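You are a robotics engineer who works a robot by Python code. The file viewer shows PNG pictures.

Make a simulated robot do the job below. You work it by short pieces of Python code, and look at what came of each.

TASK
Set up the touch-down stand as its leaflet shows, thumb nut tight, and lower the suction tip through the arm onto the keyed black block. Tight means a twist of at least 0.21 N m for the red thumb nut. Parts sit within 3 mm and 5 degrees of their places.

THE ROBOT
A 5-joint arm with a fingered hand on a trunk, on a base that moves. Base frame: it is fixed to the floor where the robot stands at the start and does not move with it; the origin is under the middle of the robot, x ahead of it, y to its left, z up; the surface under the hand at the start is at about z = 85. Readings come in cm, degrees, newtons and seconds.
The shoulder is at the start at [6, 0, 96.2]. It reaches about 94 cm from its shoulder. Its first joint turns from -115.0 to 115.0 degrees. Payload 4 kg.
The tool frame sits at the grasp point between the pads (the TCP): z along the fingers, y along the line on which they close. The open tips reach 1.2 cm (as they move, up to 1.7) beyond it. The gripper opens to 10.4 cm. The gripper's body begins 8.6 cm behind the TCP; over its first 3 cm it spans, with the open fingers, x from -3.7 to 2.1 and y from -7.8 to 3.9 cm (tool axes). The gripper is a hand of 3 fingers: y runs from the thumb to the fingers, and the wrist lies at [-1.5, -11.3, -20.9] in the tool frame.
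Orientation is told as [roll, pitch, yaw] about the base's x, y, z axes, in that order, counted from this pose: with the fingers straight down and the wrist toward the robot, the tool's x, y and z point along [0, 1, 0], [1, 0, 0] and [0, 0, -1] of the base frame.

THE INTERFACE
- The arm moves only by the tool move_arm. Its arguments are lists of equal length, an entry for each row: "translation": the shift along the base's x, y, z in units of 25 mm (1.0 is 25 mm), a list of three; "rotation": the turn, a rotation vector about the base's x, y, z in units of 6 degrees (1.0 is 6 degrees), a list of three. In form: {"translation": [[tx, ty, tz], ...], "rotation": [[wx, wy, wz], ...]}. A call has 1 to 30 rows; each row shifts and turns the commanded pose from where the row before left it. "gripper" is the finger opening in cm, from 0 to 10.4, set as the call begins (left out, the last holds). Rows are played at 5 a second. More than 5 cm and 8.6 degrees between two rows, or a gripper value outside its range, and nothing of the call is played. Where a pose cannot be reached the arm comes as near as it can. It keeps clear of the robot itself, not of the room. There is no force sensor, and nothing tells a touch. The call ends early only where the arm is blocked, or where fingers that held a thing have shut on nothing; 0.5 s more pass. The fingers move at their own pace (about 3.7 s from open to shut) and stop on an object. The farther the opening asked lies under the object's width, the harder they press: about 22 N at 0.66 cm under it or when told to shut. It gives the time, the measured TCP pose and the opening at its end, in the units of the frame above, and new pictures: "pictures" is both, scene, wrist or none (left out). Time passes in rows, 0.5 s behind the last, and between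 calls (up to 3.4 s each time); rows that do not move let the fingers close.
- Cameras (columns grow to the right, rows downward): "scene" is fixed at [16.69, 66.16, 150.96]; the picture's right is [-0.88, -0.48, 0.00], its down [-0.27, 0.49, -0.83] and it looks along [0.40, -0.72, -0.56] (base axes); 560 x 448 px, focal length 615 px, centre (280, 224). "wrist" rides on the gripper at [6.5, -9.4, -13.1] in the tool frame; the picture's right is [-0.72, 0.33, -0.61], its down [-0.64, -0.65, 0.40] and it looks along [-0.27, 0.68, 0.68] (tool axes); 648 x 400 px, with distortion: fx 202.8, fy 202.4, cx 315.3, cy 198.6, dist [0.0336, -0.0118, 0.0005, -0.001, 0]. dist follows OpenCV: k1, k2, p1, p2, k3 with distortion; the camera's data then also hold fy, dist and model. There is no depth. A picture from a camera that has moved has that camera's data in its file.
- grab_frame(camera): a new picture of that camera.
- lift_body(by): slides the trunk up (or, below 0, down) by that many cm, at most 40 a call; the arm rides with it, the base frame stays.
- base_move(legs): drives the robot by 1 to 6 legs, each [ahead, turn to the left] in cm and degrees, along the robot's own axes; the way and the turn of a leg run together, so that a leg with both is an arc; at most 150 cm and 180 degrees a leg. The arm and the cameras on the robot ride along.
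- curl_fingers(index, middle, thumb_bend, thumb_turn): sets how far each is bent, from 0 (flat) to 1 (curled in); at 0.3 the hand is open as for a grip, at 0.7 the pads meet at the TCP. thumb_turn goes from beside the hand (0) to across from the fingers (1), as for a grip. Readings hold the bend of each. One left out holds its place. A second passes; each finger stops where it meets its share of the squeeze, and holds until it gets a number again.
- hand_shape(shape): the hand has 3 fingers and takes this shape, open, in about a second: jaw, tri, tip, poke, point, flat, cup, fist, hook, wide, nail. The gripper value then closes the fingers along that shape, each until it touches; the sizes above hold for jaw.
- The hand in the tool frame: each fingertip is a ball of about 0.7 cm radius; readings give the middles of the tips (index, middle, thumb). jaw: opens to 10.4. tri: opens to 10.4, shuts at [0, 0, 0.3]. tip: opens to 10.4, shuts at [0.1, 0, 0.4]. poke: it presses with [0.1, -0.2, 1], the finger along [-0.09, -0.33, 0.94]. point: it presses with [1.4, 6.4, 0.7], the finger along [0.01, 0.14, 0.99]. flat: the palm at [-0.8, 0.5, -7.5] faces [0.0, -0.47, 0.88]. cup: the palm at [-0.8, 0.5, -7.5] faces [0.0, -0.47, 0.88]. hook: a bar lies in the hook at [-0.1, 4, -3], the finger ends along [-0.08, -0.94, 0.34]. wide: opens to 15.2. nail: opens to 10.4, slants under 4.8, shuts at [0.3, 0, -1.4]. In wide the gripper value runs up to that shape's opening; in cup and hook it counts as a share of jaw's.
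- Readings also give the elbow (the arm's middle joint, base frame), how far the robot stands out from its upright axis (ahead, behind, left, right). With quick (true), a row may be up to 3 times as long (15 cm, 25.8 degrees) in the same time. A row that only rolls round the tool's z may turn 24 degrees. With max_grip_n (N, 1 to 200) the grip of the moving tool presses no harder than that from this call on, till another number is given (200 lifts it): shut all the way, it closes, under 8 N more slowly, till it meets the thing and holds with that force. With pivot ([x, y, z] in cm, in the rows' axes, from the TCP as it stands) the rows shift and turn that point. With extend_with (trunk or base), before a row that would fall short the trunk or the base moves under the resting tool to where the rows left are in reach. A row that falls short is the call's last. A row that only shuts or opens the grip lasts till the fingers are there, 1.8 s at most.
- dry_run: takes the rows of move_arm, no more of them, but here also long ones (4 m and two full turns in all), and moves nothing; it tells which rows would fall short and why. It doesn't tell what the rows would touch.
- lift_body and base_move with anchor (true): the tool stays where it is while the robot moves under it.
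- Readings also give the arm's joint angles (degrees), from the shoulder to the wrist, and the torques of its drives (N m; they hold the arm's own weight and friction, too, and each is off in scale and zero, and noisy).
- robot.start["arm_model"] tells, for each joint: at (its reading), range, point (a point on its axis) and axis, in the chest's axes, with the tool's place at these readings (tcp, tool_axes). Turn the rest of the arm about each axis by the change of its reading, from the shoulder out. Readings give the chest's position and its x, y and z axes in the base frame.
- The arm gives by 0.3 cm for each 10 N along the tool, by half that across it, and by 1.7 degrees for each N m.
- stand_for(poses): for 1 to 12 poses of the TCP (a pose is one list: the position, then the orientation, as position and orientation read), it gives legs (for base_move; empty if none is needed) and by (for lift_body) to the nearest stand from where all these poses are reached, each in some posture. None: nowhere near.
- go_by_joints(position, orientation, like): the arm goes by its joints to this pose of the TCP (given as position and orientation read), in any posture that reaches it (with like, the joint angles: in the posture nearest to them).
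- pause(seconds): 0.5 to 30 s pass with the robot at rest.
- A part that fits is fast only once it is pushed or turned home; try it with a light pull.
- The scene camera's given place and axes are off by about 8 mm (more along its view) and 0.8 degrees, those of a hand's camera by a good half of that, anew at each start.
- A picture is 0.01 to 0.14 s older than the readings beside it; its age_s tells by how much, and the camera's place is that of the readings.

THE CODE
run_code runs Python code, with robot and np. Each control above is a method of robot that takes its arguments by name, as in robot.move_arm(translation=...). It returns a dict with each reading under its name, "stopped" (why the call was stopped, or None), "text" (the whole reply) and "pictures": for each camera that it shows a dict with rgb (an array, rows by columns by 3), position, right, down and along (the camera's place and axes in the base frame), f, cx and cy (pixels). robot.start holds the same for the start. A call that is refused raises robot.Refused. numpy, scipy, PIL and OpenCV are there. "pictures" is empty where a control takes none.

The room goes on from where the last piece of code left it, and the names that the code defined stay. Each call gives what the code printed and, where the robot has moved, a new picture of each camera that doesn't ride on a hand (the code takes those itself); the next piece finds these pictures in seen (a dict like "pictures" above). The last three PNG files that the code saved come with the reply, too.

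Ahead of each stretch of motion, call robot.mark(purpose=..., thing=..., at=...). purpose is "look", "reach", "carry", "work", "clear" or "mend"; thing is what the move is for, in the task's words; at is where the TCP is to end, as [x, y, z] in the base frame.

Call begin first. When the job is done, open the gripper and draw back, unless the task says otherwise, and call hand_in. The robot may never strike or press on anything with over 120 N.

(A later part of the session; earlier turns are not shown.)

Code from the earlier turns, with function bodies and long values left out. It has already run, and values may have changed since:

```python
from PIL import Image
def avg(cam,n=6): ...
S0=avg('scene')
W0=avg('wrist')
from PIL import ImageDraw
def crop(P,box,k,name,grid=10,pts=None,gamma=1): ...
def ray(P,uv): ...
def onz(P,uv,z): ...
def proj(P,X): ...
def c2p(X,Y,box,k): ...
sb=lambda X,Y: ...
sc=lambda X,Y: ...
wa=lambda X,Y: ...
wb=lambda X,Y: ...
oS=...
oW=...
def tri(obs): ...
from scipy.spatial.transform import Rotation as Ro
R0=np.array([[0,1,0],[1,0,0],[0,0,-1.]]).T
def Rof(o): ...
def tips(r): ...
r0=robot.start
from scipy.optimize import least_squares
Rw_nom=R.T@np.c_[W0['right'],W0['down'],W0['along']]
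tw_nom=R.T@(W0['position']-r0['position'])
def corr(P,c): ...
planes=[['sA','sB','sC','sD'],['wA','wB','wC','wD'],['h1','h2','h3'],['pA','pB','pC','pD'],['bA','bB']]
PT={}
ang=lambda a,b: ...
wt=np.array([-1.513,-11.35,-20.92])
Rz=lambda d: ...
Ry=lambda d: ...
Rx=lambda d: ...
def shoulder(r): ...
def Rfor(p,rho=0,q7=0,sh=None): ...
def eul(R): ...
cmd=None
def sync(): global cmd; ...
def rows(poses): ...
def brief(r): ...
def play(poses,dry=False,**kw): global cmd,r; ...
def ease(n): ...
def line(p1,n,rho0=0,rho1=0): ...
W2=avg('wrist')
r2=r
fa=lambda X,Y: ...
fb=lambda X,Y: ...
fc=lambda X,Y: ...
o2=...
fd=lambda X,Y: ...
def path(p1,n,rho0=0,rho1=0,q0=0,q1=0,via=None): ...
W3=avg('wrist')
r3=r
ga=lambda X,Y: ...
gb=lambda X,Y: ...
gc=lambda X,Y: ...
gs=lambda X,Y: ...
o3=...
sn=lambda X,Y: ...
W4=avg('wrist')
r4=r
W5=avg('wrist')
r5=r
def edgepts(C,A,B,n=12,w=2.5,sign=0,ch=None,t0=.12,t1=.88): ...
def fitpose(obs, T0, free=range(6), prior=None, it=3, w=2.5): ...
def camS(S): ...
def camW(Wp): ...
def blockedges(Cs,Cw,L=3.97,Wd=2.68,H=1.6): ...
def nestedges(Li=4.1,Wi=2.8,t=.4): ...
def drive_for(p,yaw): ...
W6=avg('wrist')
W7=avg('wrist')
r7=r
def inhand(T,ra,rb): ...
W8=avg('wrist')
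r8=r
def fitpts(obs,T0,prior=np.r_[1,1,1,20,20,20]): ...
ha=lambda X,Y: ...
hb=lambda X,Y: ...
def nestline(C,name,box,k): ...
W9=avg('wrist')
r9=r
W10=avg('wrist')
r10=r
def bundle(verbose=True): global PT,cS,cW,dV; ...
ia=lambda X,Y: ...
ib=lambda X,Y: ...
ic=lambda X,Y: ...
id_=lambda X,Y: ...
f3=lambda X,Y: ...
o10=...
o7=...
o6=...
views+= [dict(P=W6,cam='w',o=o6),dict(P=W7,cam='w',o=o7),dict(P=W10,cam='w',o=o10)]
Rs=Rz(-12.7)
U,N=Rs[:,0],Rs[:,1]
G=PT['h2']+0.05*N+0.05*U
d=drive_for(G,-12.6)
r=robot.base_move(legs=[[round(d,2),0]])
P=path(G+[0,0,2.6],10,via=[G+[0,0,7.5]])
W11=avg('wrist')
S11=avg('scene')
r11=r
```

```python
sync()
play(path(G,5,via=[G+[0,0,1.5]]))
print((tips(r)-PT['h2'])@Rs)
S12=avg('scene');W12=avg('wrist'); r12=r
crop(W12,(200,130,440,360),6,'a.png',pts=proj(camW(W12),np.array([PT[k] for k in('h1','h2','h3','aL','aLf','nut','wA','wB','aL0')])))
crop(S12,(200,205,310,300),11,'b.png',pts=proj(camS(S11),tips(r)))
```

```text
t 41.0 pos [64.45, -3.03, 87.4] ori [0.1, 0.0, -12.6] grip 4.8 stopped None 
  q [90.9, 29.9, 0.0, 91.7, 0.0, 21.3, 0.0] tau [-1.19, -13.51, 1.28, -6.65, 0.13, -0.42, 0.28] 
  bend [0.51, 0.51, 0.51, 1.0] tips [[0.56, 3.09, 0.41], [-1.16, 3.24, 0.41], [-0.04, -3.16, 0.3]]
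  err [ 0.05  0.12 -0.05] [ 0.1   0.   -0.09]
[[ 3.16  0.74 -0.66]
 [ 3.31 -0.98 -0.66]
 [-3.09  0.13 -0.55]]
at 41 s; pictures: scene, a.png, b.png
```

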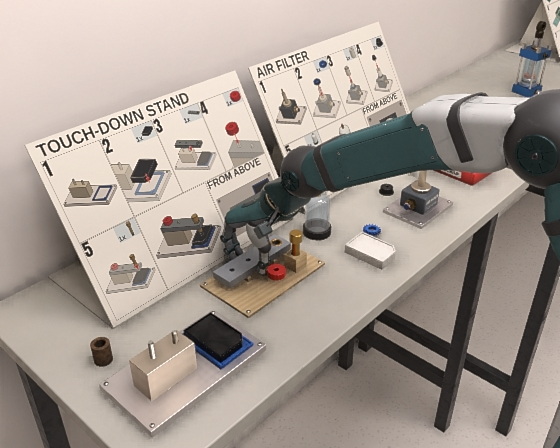

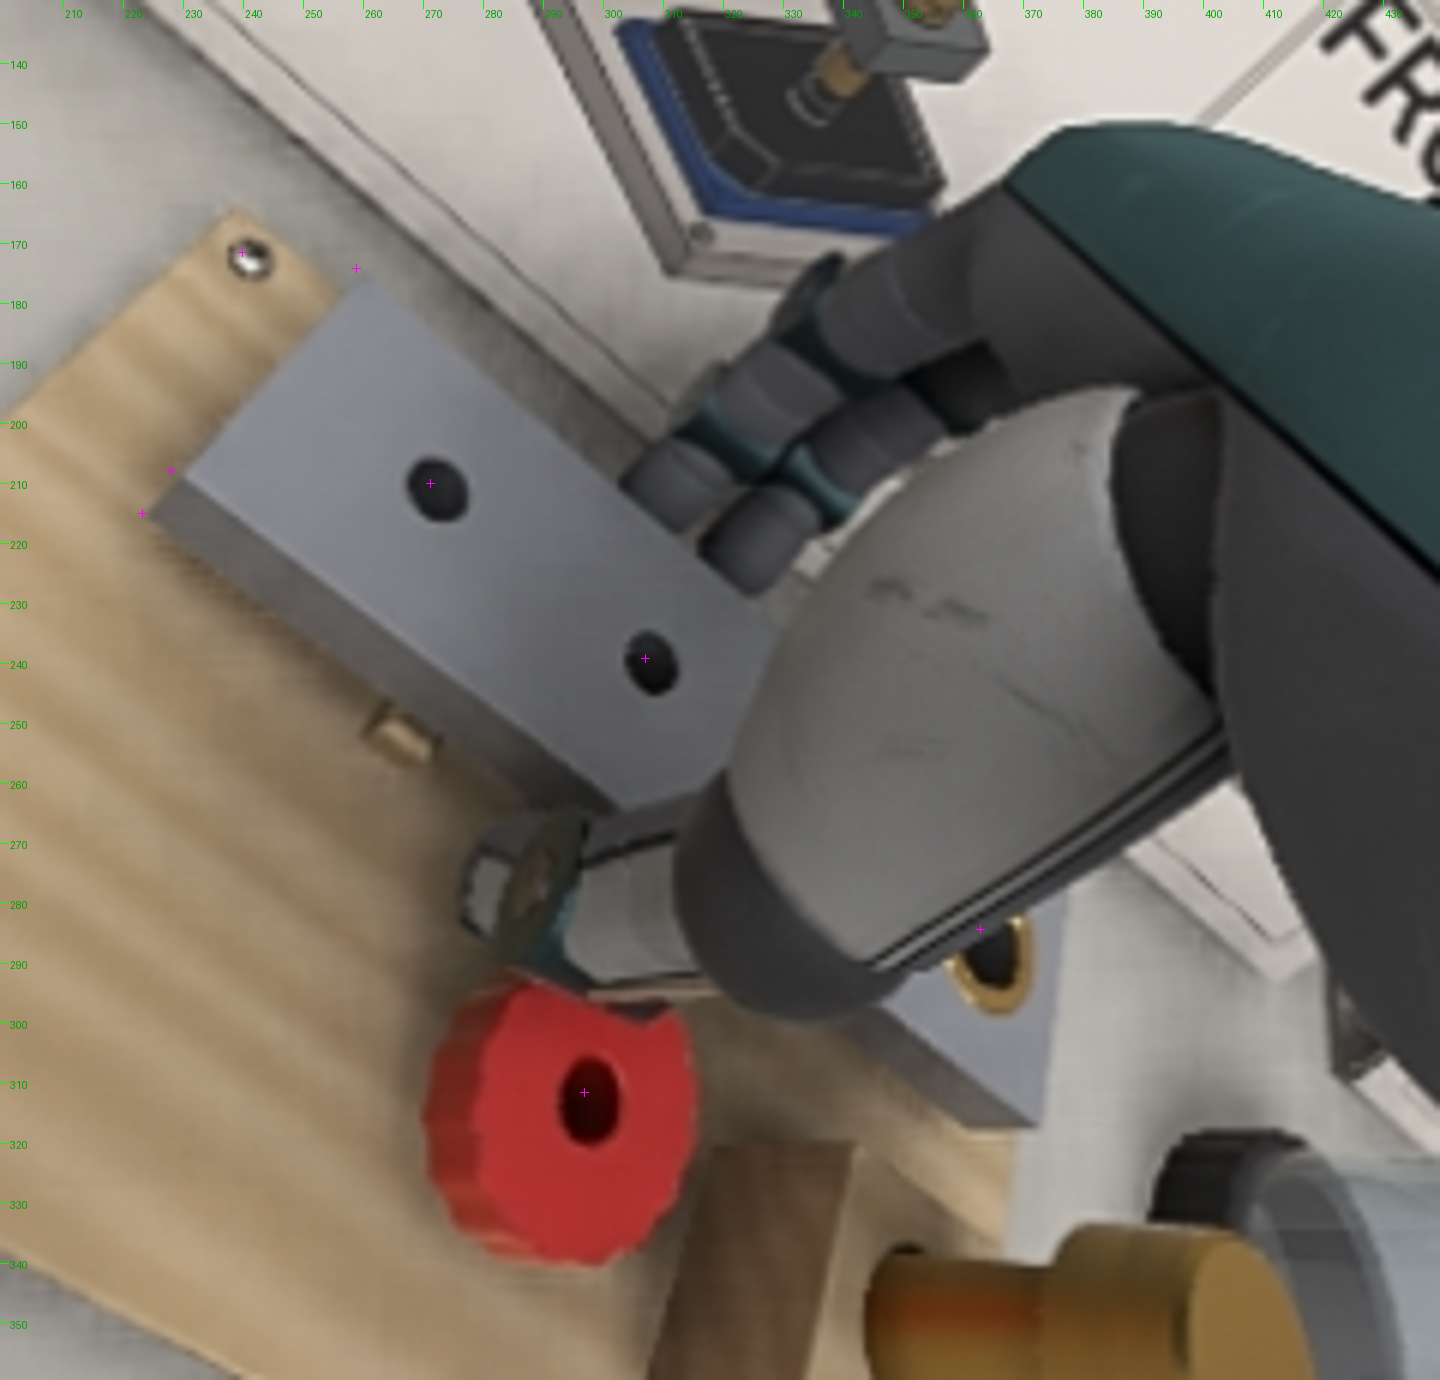

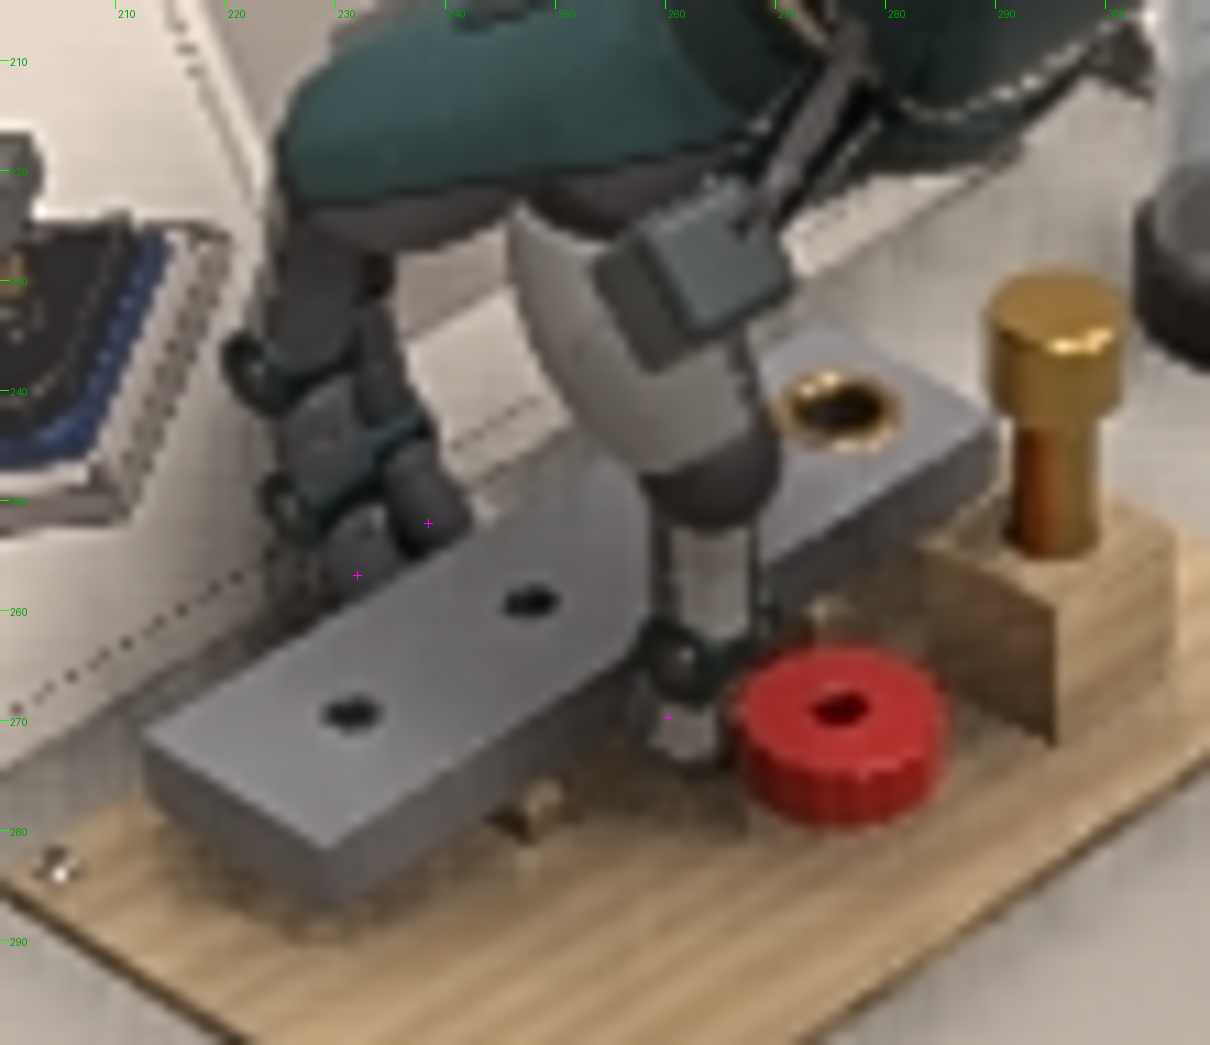

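```python
play([cmd]*3,gripper=2.8,max_grip_n=200)
W13=avg('wrist'); r13=r
A1=PT['pin']+0.15*N; A1[2]=92.2
robot.mark(purpose='carry',thing='arm',at=A1.round(2).tolist())
d=drive_for(A1,-12.7); pre=A1-d*np.array(r['chest axes'][0]); pre[2]=96.5
P=path(pre,14,via=[G+[0,0,7],G+[0,0,10]]); print(d,((np.array([p for p,_ in P])-G)@Rs).T)
play(P)
W14=avg('wrist'); S14=avg('scene'); r14=r
crop(W13,(210,160,390,330),7,'a.png');crop(W14,(210,160,390,330),7,'b.png')
```

```text
t 42.5 pos [64.44, -3.04, 87.41] ori [0.1, 0.0, -12.6] grip 3.22 stopped None 
  q [90.9, 29.9, 0.0, 91.7, 0.0, 21.4, 0.0] tau [-0.91, -13.4, 1.05, -7.05, 0.13, -0.4, 0.33] 
  bend [0.57, 0.57, 0.56, 1.0] tips [[0.67, 2.33, 0.43], [-1.16, 2.39, 0.39], [0.04, -2.6, 0.27]]
  err [ 0.04  0.11 -0.04] [ 0.1   0.   -0.09]
23.289847955067813 [[-0.   -0.   -0.01 -0.06 -0.2  -0.52 -1.12 -2.04 -3.29 -4.78 -6.32 -7.67 -8.6  -8.93]
 [-0.   -0.   -0.   -0.   -0.   -0.01 -0.03 -0.05 -0.08 -0.11 -0.15 -0.18 -0.2  -0.21]
 [ 0.26  1.01  2.15  3.53  4.98  6.35  7.51  8.36  8.91  9.17  9.22  9.16  9.08  9.05]]
t 45.7 pos [55.76, -1.18, 96.56] ori [0.0, 0.0, -12.5] grip 3.35 stopped None 
  q [90.9, 10.2, 0.0, 104.6, 0.0, 28.2, -0.1] tau [-1.22, -9.35, 1.5, -7.65, 0.1, -0.65, 0.3] 
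  bend [0.58, 0.57, 0.56, 1.0] tips [[0.67, 2.33, 0.43], [-1.16, 2.39, 0.39], [0.04, -2.6, 0.27]]
  err [0.12 0.2  0.06] [0.  0.  0.2]
at 46 s; pictures: scene, a.png, b.png
```

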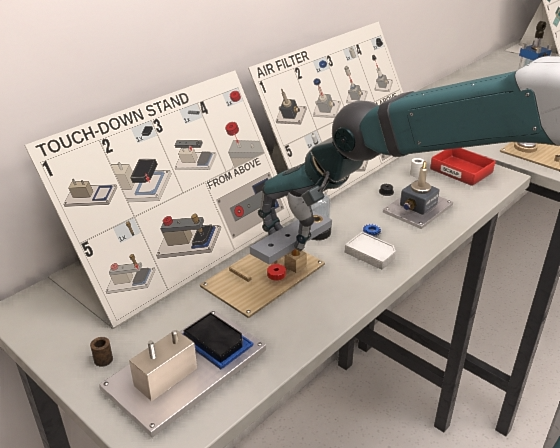

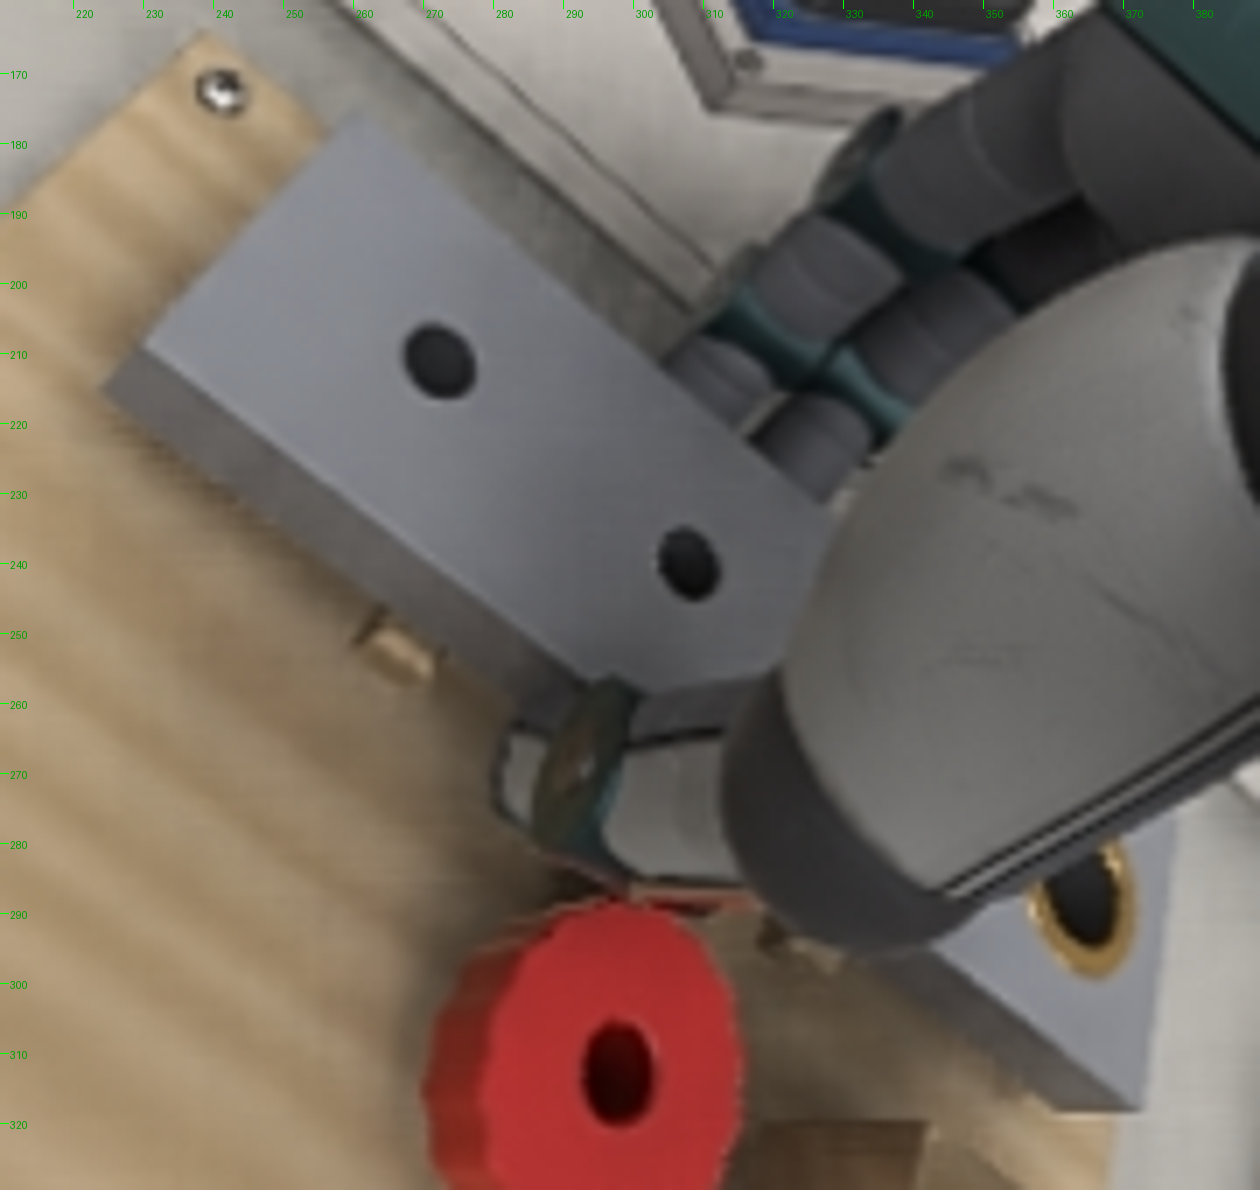

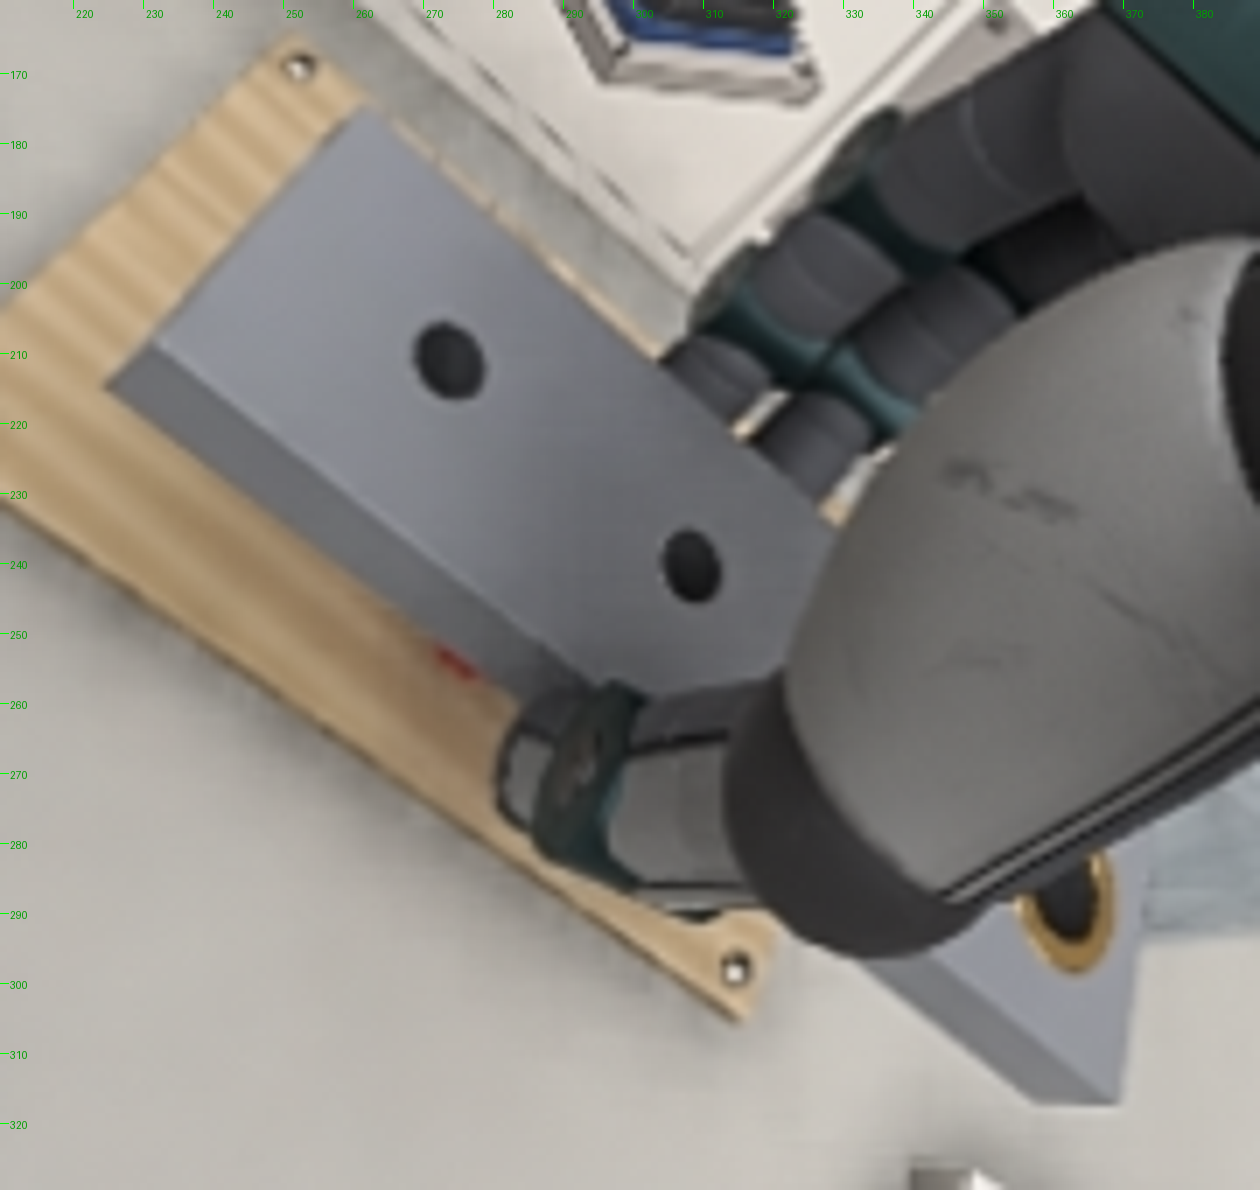

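```python
ja=lambda X,Y:c2p(X,Y,(210,160),7)
BAR={'h1':[0,3.8,0],'h2':[0,0,0],'h3':[0,-7,0],'aL':[-2,6.3,0],'aLf':[2,6.3,0],'aR':[-2,-8.6,0],'aRf':[2,-8.6,0],'aL0':[-2,6.3,-1.4],'aR0':[-2,-8.6,-1.4]}
def blob(P,uv,rad=8):
    g=P['rgb'].astype(float).mean(2); u,v=uv
    for i in range(3):
        yy,xx=np.mgrid[:g.shape[0],:g.shape[1]]; dd=np.hypot(xx-u,yy-v); m=dd<rad
        bg=np.median(g[(dd>=rad-1)&(dd<rad+1)]); lo=np.percentile(g[dd<rad*.35],90)
        w=np.clip((bg*.93-g)/(bg*.93-lo),0,1)*m; u,v=(w*xx).sum()/w.sum(),(w*yy).sum()/w.sum()
    return np.array([u,v])
def baredges(Cw,Cs=None):
    o=[(Cw,[-2,6.3,0],[-2,2.5,0],{}),(Cw,[-2,6.3,-1.4],[-2,2,-1.4],dict(ch=[1,0,-.7])),(Cw,[-2,6.3,0],[2,6.3,0],dict(ch=[1,0,-.7])),(Cw,[2,6.3,0],[2,2,0],dict(ch=[1,0,-.7])),(Cw,[-2,-8.6,0],[0,-8.6,0],dict(n=6)),(Cw,[-2,-8.6,0],[-2,-8.6,-1.4],dict(n=4)),(Cw,[-2,-8.6,-1.4],[-2,-6.5,-1.4],dict(n=6))]
    if Cs is not None: o+=[(Cs,[-2,6.3,-1.4],[-2,2,-1.4],{}),(Cs,[-2,6.3,-1.4],[2,6.3,-1.4],{}),(Cs,[2,6.3,0],[2,2,0],{})]
    return o
ob13={'h1':blob(W13,ja(440,361)),'h2':blob(W13,ja(689,564)),'aL':ja(143,343),'aLf':ja(359,108),'aL0':ja(101,388),'aR':ja(1143,1112),'aR0':ja(1058,1114)}
ob14={'h1':blob(W14,ja(449,361)),'h2':blob(W14,ja(692,566)),'aL':ja(151,339),'aLf':ja(367,103),'aL0':ja(103,386),'aR':ja(1121,1105),'aR0':ja(1038,1106)}
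Ta13=fitpts([(camW(W13),BAR[k],v) for k,v in ob13.items()],(PT['h2'],Rs)); print(Ta13[0],eul(Ta13[1]@R0))
Ta14=fitpts([(camW(W14),BAR[k],v) for k,v in ob14.items()],inhand(Ta13,r13,r14)); print(Ta14[0],eul(Ta14[1]@R0))
Ta14e=fitpose(baredges(camW(W14),camS(S14)),Ta14,w=1.5); print(Ta14e[0],eul(Ta14e[1]@R0))
crop(S14,(235,190,345,275),11,'b.png',pts=proj(camS(S14),np.array(list(BAR.values()))@Ta14[1].T+Ta14[0]))
```

```text
res px [ 0.3 -0.1  0.1 -0.4 -0.2 -0.2  0.1  0.3 -0.1  0.5 -0.   0.2 -0.1 -0.1]
[64.35 -3.33 87.6 ] [ -1.18  -1.2  -13.66]
res px [-0.1 -0.1  0.  -0.3  0.1  0.1  0.   0.  -0.   0.2  0.2  0.3 -0.3 -0.1]
[55.86 -1.36 96.78] [  1.43  -0.73 -12.8 ]
fit [-0.09  0.1   0.16  1.03  0.01  0.68] edge means [-0.04, 0.48, 0.11, -0.72, 0.09, 0.22, -0.17, -0.87, -0.37, 0.56]
[55.77 -1.26 96.94] [  2.43  -0.5  -12.13]
at 46 s; pictures: b.png
```

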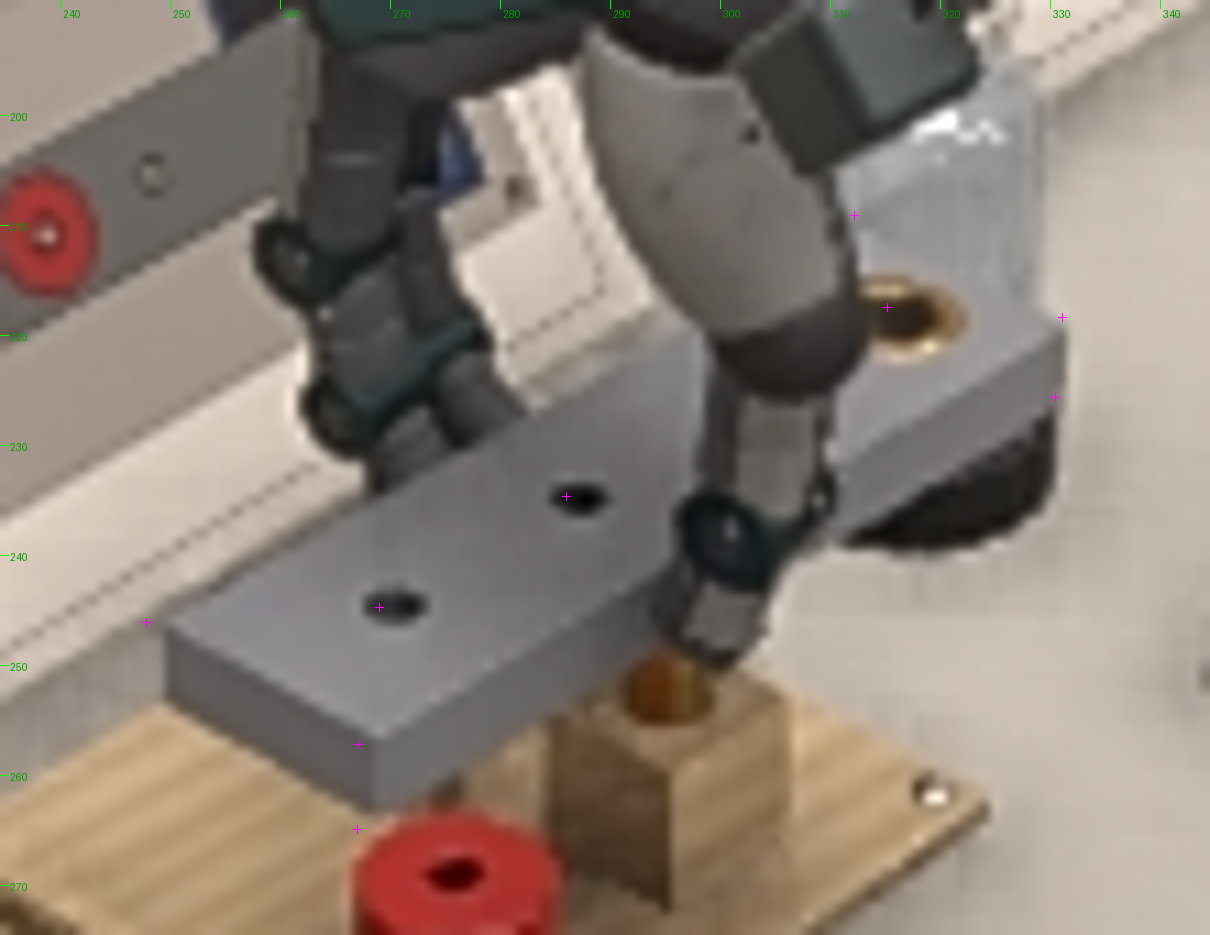

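```python
ka=lambda X,Y:c2p(X,Y,(200,130),6); kb=lambda X,Y:c2p(X,Y,(235,190),11)
o11={'h1':blob(W11,ka(341,552),7.5),'h2':blob(W11,ka(544,707),7.5),'nut':blob(W11,ka(474,1108),9),'wA':ka(177,334),'aL':ka(97,551),'aLf':ka(276,355),'aR':ka(910,1129),'aL0':ka(68,583)}
o12={'h1':blob(W12,ka(438,490)),'h2':blob(W12,ka(652,663)),'nut':blob(W12,ka(590,1100),10),'wA':ka(250,258),'aL':ka(181,473),'aLf':ka(365,274),'aR':ka(1040,1128),'aL0':ka(145,513)}
def montage(C,keys,name,h=8,k=12,pts=None):
    pts=pts or PT; tiles=[];org={}
    for key in keys:
        p=proj(C,pts[key])[0]; x0,y0=int(round(p[0]))-h,int(round(p[1]))-h; org[key]=(x0,y0)
        im=Image.fromarray(C['rgb']).crop((x0,y0,x0+2*h+1,y0+2*h+1)).resize(((2*h+1)*k,)*2,Image.BICUBIC); d=ImageDraw.Draw(im)
        X=(p[0]-x0+.5)*k;Y=(p[1]-y0+.5)*k; d.line([X-5,Y,X+5,Y],fill=(255,0,255)); d.line([X,Y-5,X,Y+5],fill=(255,0,255)); d.text((2,2),key,fill=(0,200,0)); tiles.append(np.array(im))
    Image.fromarray(np.concatenate(tiles,1)).save(name); s=(2*h+1)*k
    return lambda X,Y:(keys[int(X//s)],c2p(X%s,Y,org[keys[int(X//s)]],k))
m11=montage(camW(W11),['sC','sD','wB','kA','pC','pD'],'a.png'); m12=montage(camW(W12),['sC','sD','wB','kA','pC','pD'],'b.png'); m14=montage(camW(W14),['sC','sD','wB','kA','pC','pD','pin','bush'],'c.png')
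```

```text
at 46 s; pictures: a.png, b.png, c.png
```

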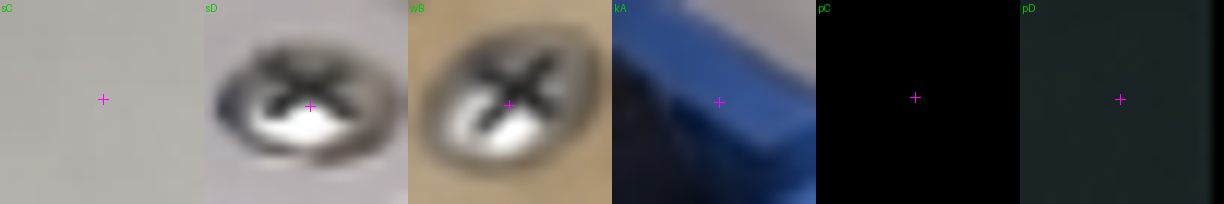

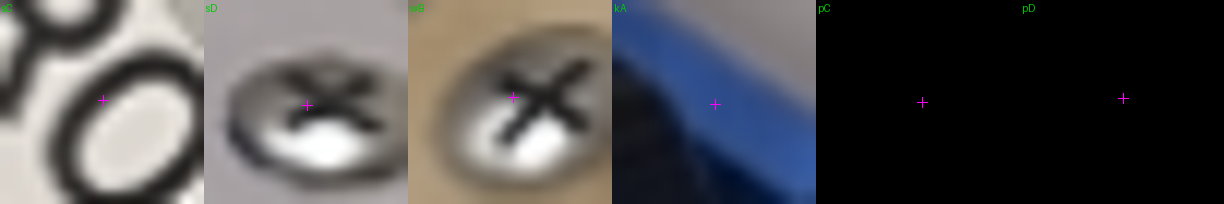

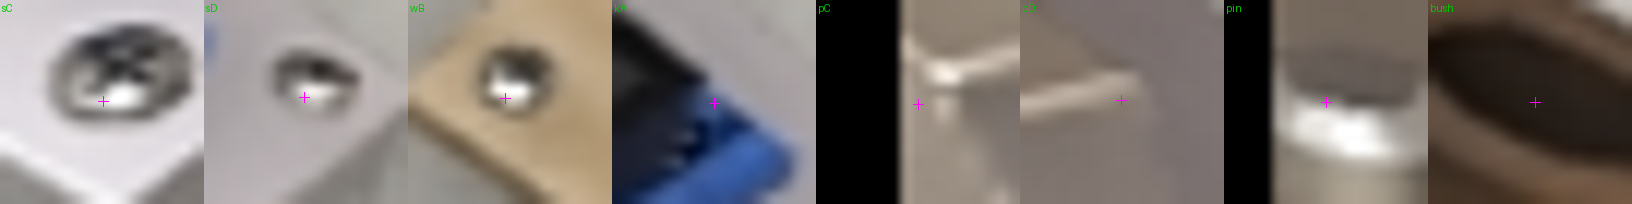

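```python
o11.update([m11(310,103),m11(512,102)]); o12.update([m12(325,120),m12(532,108)])
o14=dict([m14(122,75),m14(315,82),m14(516,81),m14(940,76),m14(1143,74),m14(1348,78)]); o14.update({'wA':ja(300,66),'wC':ja(735,969)})
views+=[dict(P=W11,cam='w',o=o11),dict(P=W12,cam='w',o=o12),dict(P=W14,cam='w',o=o14)]
bundle()
yaw_b=ang(PT['h3'],PT['h1'])-90; print(yaw_b,ang(PT['h2'],PT['h1'])-90)
for k in BAR:
    if k in PT: BAR[k]=(PT[k]-PT['h2'])@Rz(yaw_b); print(k,BAR[k])
def joint(Wp,stat,obw,obs_,model,T0,prior=np.r_[1,1,1,10,10,10]):
    p,Rm=T0; Cs=camS(S0)
    def T(x): return p+x[:3],Ro.from_rotvec(np.radians(x[3:6])).as_matrix()@Rm
    def res(x):
        q,Q=T(x); C=corr(corr(Wp,x[6:]),cW)
        rr=[proj(C,PT[k])[0]-v for k,v in stat.items()]+[proj(C,q+Q@np.array(model[k],float))[0]-v for k,v in obw.items()]+[proj(Cs,q+Q@np.array(model[k],float))[0]-v for k,v in obs_.items()]
        return np.r_[np.concatenate(rr)/.4,x[:6]/prior,x[6:]/[.1,.1,.1,.1,.1,.1]]
    s=least_squares(res,np.zeros(12),loss='soft_l1'); print('res px',(s.fun[:-12]*.4).round(1),'cam',s.x[6:])
    Cn=corr(Wp,s.x[6:]); Rt=np.c_[Cn['right'],Cn['down'],Cn['along']]@Rw_nom.T; U_,_,Vt=np.linalg.svd(Rt); Rt=U_@Vt
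    return T(s.x),(Cn['position']-Rt@tw_nom,Rt),corr(Cn,cW)
prs=[(W0,r0),(W2,r2),(W3,r3),(W4,r4),(W5,r5),(W7,r7),(W8,r8),(W9,r9),(W10,r10),(W11,r11),(W12,r12),(W13,r13),(W14,r14)]
tt=np.array([Rof(q['orientation']).T@(w['position']-q['position']) for w,q in prs]); print(tt.mean(0),tt.std(0)); tw_nom=np.median(tt,0)
Rw_nom=Ro.from_matrix([Rof(q['orientation']).T@np.c_[w['right'],w['down'],w['along']] for w,q in prs]).mean().as_matrix()
ob14.pop('aR0')
os14={'h1':kb(395,605),'h2':kb(579,498),'h3':kb(899,318),'aL':kb(378,739),'aLf':kb(163,621),'aR':kb(1068,331),'aL0':kb(378,818)}
Ta14,Tt14,C14=joint(W14,o14,ob14,os14,BAR,Ta14); print(Ta14[0],eul(Ta14[1]@R0),'tool',Tt14[0],eul(Tt14[1]),'cmd',cmd[0],eul(cmd[1]))
```

```text
0 s [ 0.  0.  0.  0. -0. -0.] rms 0.28 {'i2': [-1.0, -0.0], 'pB0': [1.0, 0.3], 'aRf': [0.9, 0.1]}
1 w [ 0.01  0.01  0.03  0.02  0.01 -0.05] rms 0.24 {}
2 w [-0.03 -0.   -0.04 -0.02 -0.03 -0.04] rms 0.23 {'bB': [0.8, 0.5]}
3 w [ 0.   -0.04  0.04 -0.01 -0.01  0.03] rms 0.3 {'i1': [0.8, -0.4], 'pC0': [-0.9, 0.3]}
4 w [ 0.02 -0.01 -0.03 -0.    0.01  0.02] rms 0.15 {}
5 w [0.01 0.01 0.05 0.04 0.02 0.04] rms 0.27 {'lfB': [0.1, -0.8]}
6 w [ 0.09  0.05 -0.04 -0.05  0.05  0.02] rms 0.2 {}
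7 w [ 0.01  0.01  0.02 -0.   -0.    0.03] rms 0.13 {}
8 w [-0.07 -0.06  0.01  0.03 -0.02 -0.01] rms 0.15 {}
9 w [-0.04  0.12 -0.04 -0.04 -0.02 -0.05] rms 0.1 {}
cS [-1.01  0.2   0.02  0.56 -0.97 -0.58] [0.23 0.22 0.19 0.13 0.14 0.12]
cW [ 0.37 -0.1   0.04  0.3   0.28 -0.09] [0.06 0.06 0.12 0.11 0.1  0.11]
aL [63.76  3.39 87.68]; aL0 [63.78  3.38 86.38]; aLf [67.64  2.51 87.67]; aR [ 60.49 -11.16  87.68]; aRf [ 64.36 -12.04  87.68]; bA [54.8   0.7  86.62]; bB [55.28  6.05 86.62]; bC [47.33  6.66 86.62]; bC0 [47.28  6.7  85.01]; bD [47.01  2.52 86.62]; bE [48.08  1.21 86.62]; bush [71.58 24.61 88.24]; h1 [65.17  0.53 87.68]; h2 [64.33 -3.18 87.68]; h3 [ 62.82 -10.02  87.68]; i1 [63.36 16.18 86.07]; i2 [62.16 11.   86.08]; kA [62.14 10.9  87.69]; kB [63.24 16.24 87.8 ]; kE [55.54 12.44 87.66]; lfB [74.72 19.18 85.26]; lfT [ 89.07  15.85 111.39]; nut [59.21 -3.93 87.05]; pA [63.61 26.88 91.04]; pB [59.79 27.69 91.05]; pB0 [59.82 27.74 86.08]; pC [58.09 20.08 91.05]; pC0 [58.11 20.06 86.09]; pD [61.89 19.23 91.06]; pin [60.34 21.27 93.06]; sA [67.2  28.51 86.14]; sB [57.25 30.74 86.14]; sC [52.96 11.68 86.14]; sD [62.89  9.45 86.14]; stud [61.2  24.95 93.8 ]; tip [57.82 -8.03 92.51]; wA [68.56  3.69 85.54]; wB [58.6   5.91 85.54]; wC [ 54.74 -11.22  85.54]; wD [ 64.72 -13.44  85.54]
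-12.577470950742125 -12.824192543482937
h1 [ 0.02  3.81 -0.  ]
h2 [0. 0. 0.]
h3 [ 0.02 -7.   -0.  ]
aL [-1.98  6.29  0.01]
aLf [ 1.99  6.28 -0.01]
aR [-2.01 -8.62  0.  ]
aRf [ 1.96 -8.63  0.  ]
aL0 [-1.97  6.29 -1.29]
[  6.39  -9.37 -13.04] [0.09 0.09 0.06]
res px [-0.1  0.  -0.1 -0.  -0.  -0.1  0.   0.1 -0.2  0.3  0.1 -0.1  0.1  0.1  0.2  0.   0.  -0.2  0.2  0.   0.2  0.3 -0.3 -0.2  0.  -0.1 -0.2  0.1  0.
  0.2  0.1  0.2 -0.4 -0.1  0.1 -0.   0.1  0.2  0.3 -0.4 -0.1  0. ] cam [-0.04  0.13 -0.04 -0.03 -0.02 -0.04]
[55.61 -1.32 96.84] [  2.76   0.14 -11.92] tool [55.75 -1.16 96.56] [ -0.08   0.03 -12.5 ] cmd [55.64 -1.38 96.5 ] [  0.    0.  -12.7]
at 46 s; pictures: none, as the robot has not moved
```

```python
at=np.array([0,.6019,.7986])
def want(Tobj,Ttool,pos,Rm):
    D=Rm@Tobj[1].T; return pos+D@(Ttool[0]-Tobj[0]),D@Ttool[1]
def drive_pose(T):
    w=T[0]+T[1]@wt; a=T[1]@at; n=np.array([-a[1],a[0],0]); n/=np.linalg.norm(n); return (n@(w-shoulder(r)))/(n@np.array(r['chest axes'][0]))
PIN=(PT['pin']+PT['stud'])/2-1.9*N; STUD=PIN+3.8*N; print(PIN,STUD)
Tg=want(Ta14,Tt14,np.r_[PIN[:2],94.5],Rz(-12.65)); d=drive_pose(Tg); print(Tg[0],eul(Tg[1]),d)
r=robot.base_move(legs=[[round(d,2),0]]); brief(r); print('left',drive_pose(Tg))
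W15=avg('wrist'); S15=avg('scene'); r15=r
crop(W15,(210,160,390,330),7,'a.png',pts=list(ob14.values()))
crop(W15,(150,130,500,400),4,'c.png',pts=proj(camW(W15),np.array([PT[k] for k in PT if k[0] in 'spwkln' or k=='bush'])))
crop(S15,(95,270,235,400),9,'b.png')
```

```text
[60.35 21.26 93.43] [61.19 24.96 93.43]
[60.48 21.4  94.21] [ -2.84  -0.14 -13.23] 27.688982715734923
t 47.8 pos [61.4, 26.0, 96.48] ori [0.0, 0.1, -12.6] grip 3.37 stopped None 
  q [90.9, 10.2, 0.0, 104.6, 0.0, 28.3, -0.1] tau [-0.89, -9.68, 1.38, -7.55, 0.09, -0.63, 0.29] 
  bend [0.58, 0.57, 0.56, 1.0] tips [[0.67, 2.33, 0.43], [-1.16, 2.39, 0.39], [0.13, -2.59, 0.29]]
left -0.3634787809620852
at 48 s; pictures: scene, a.png, c.png, b.png
```

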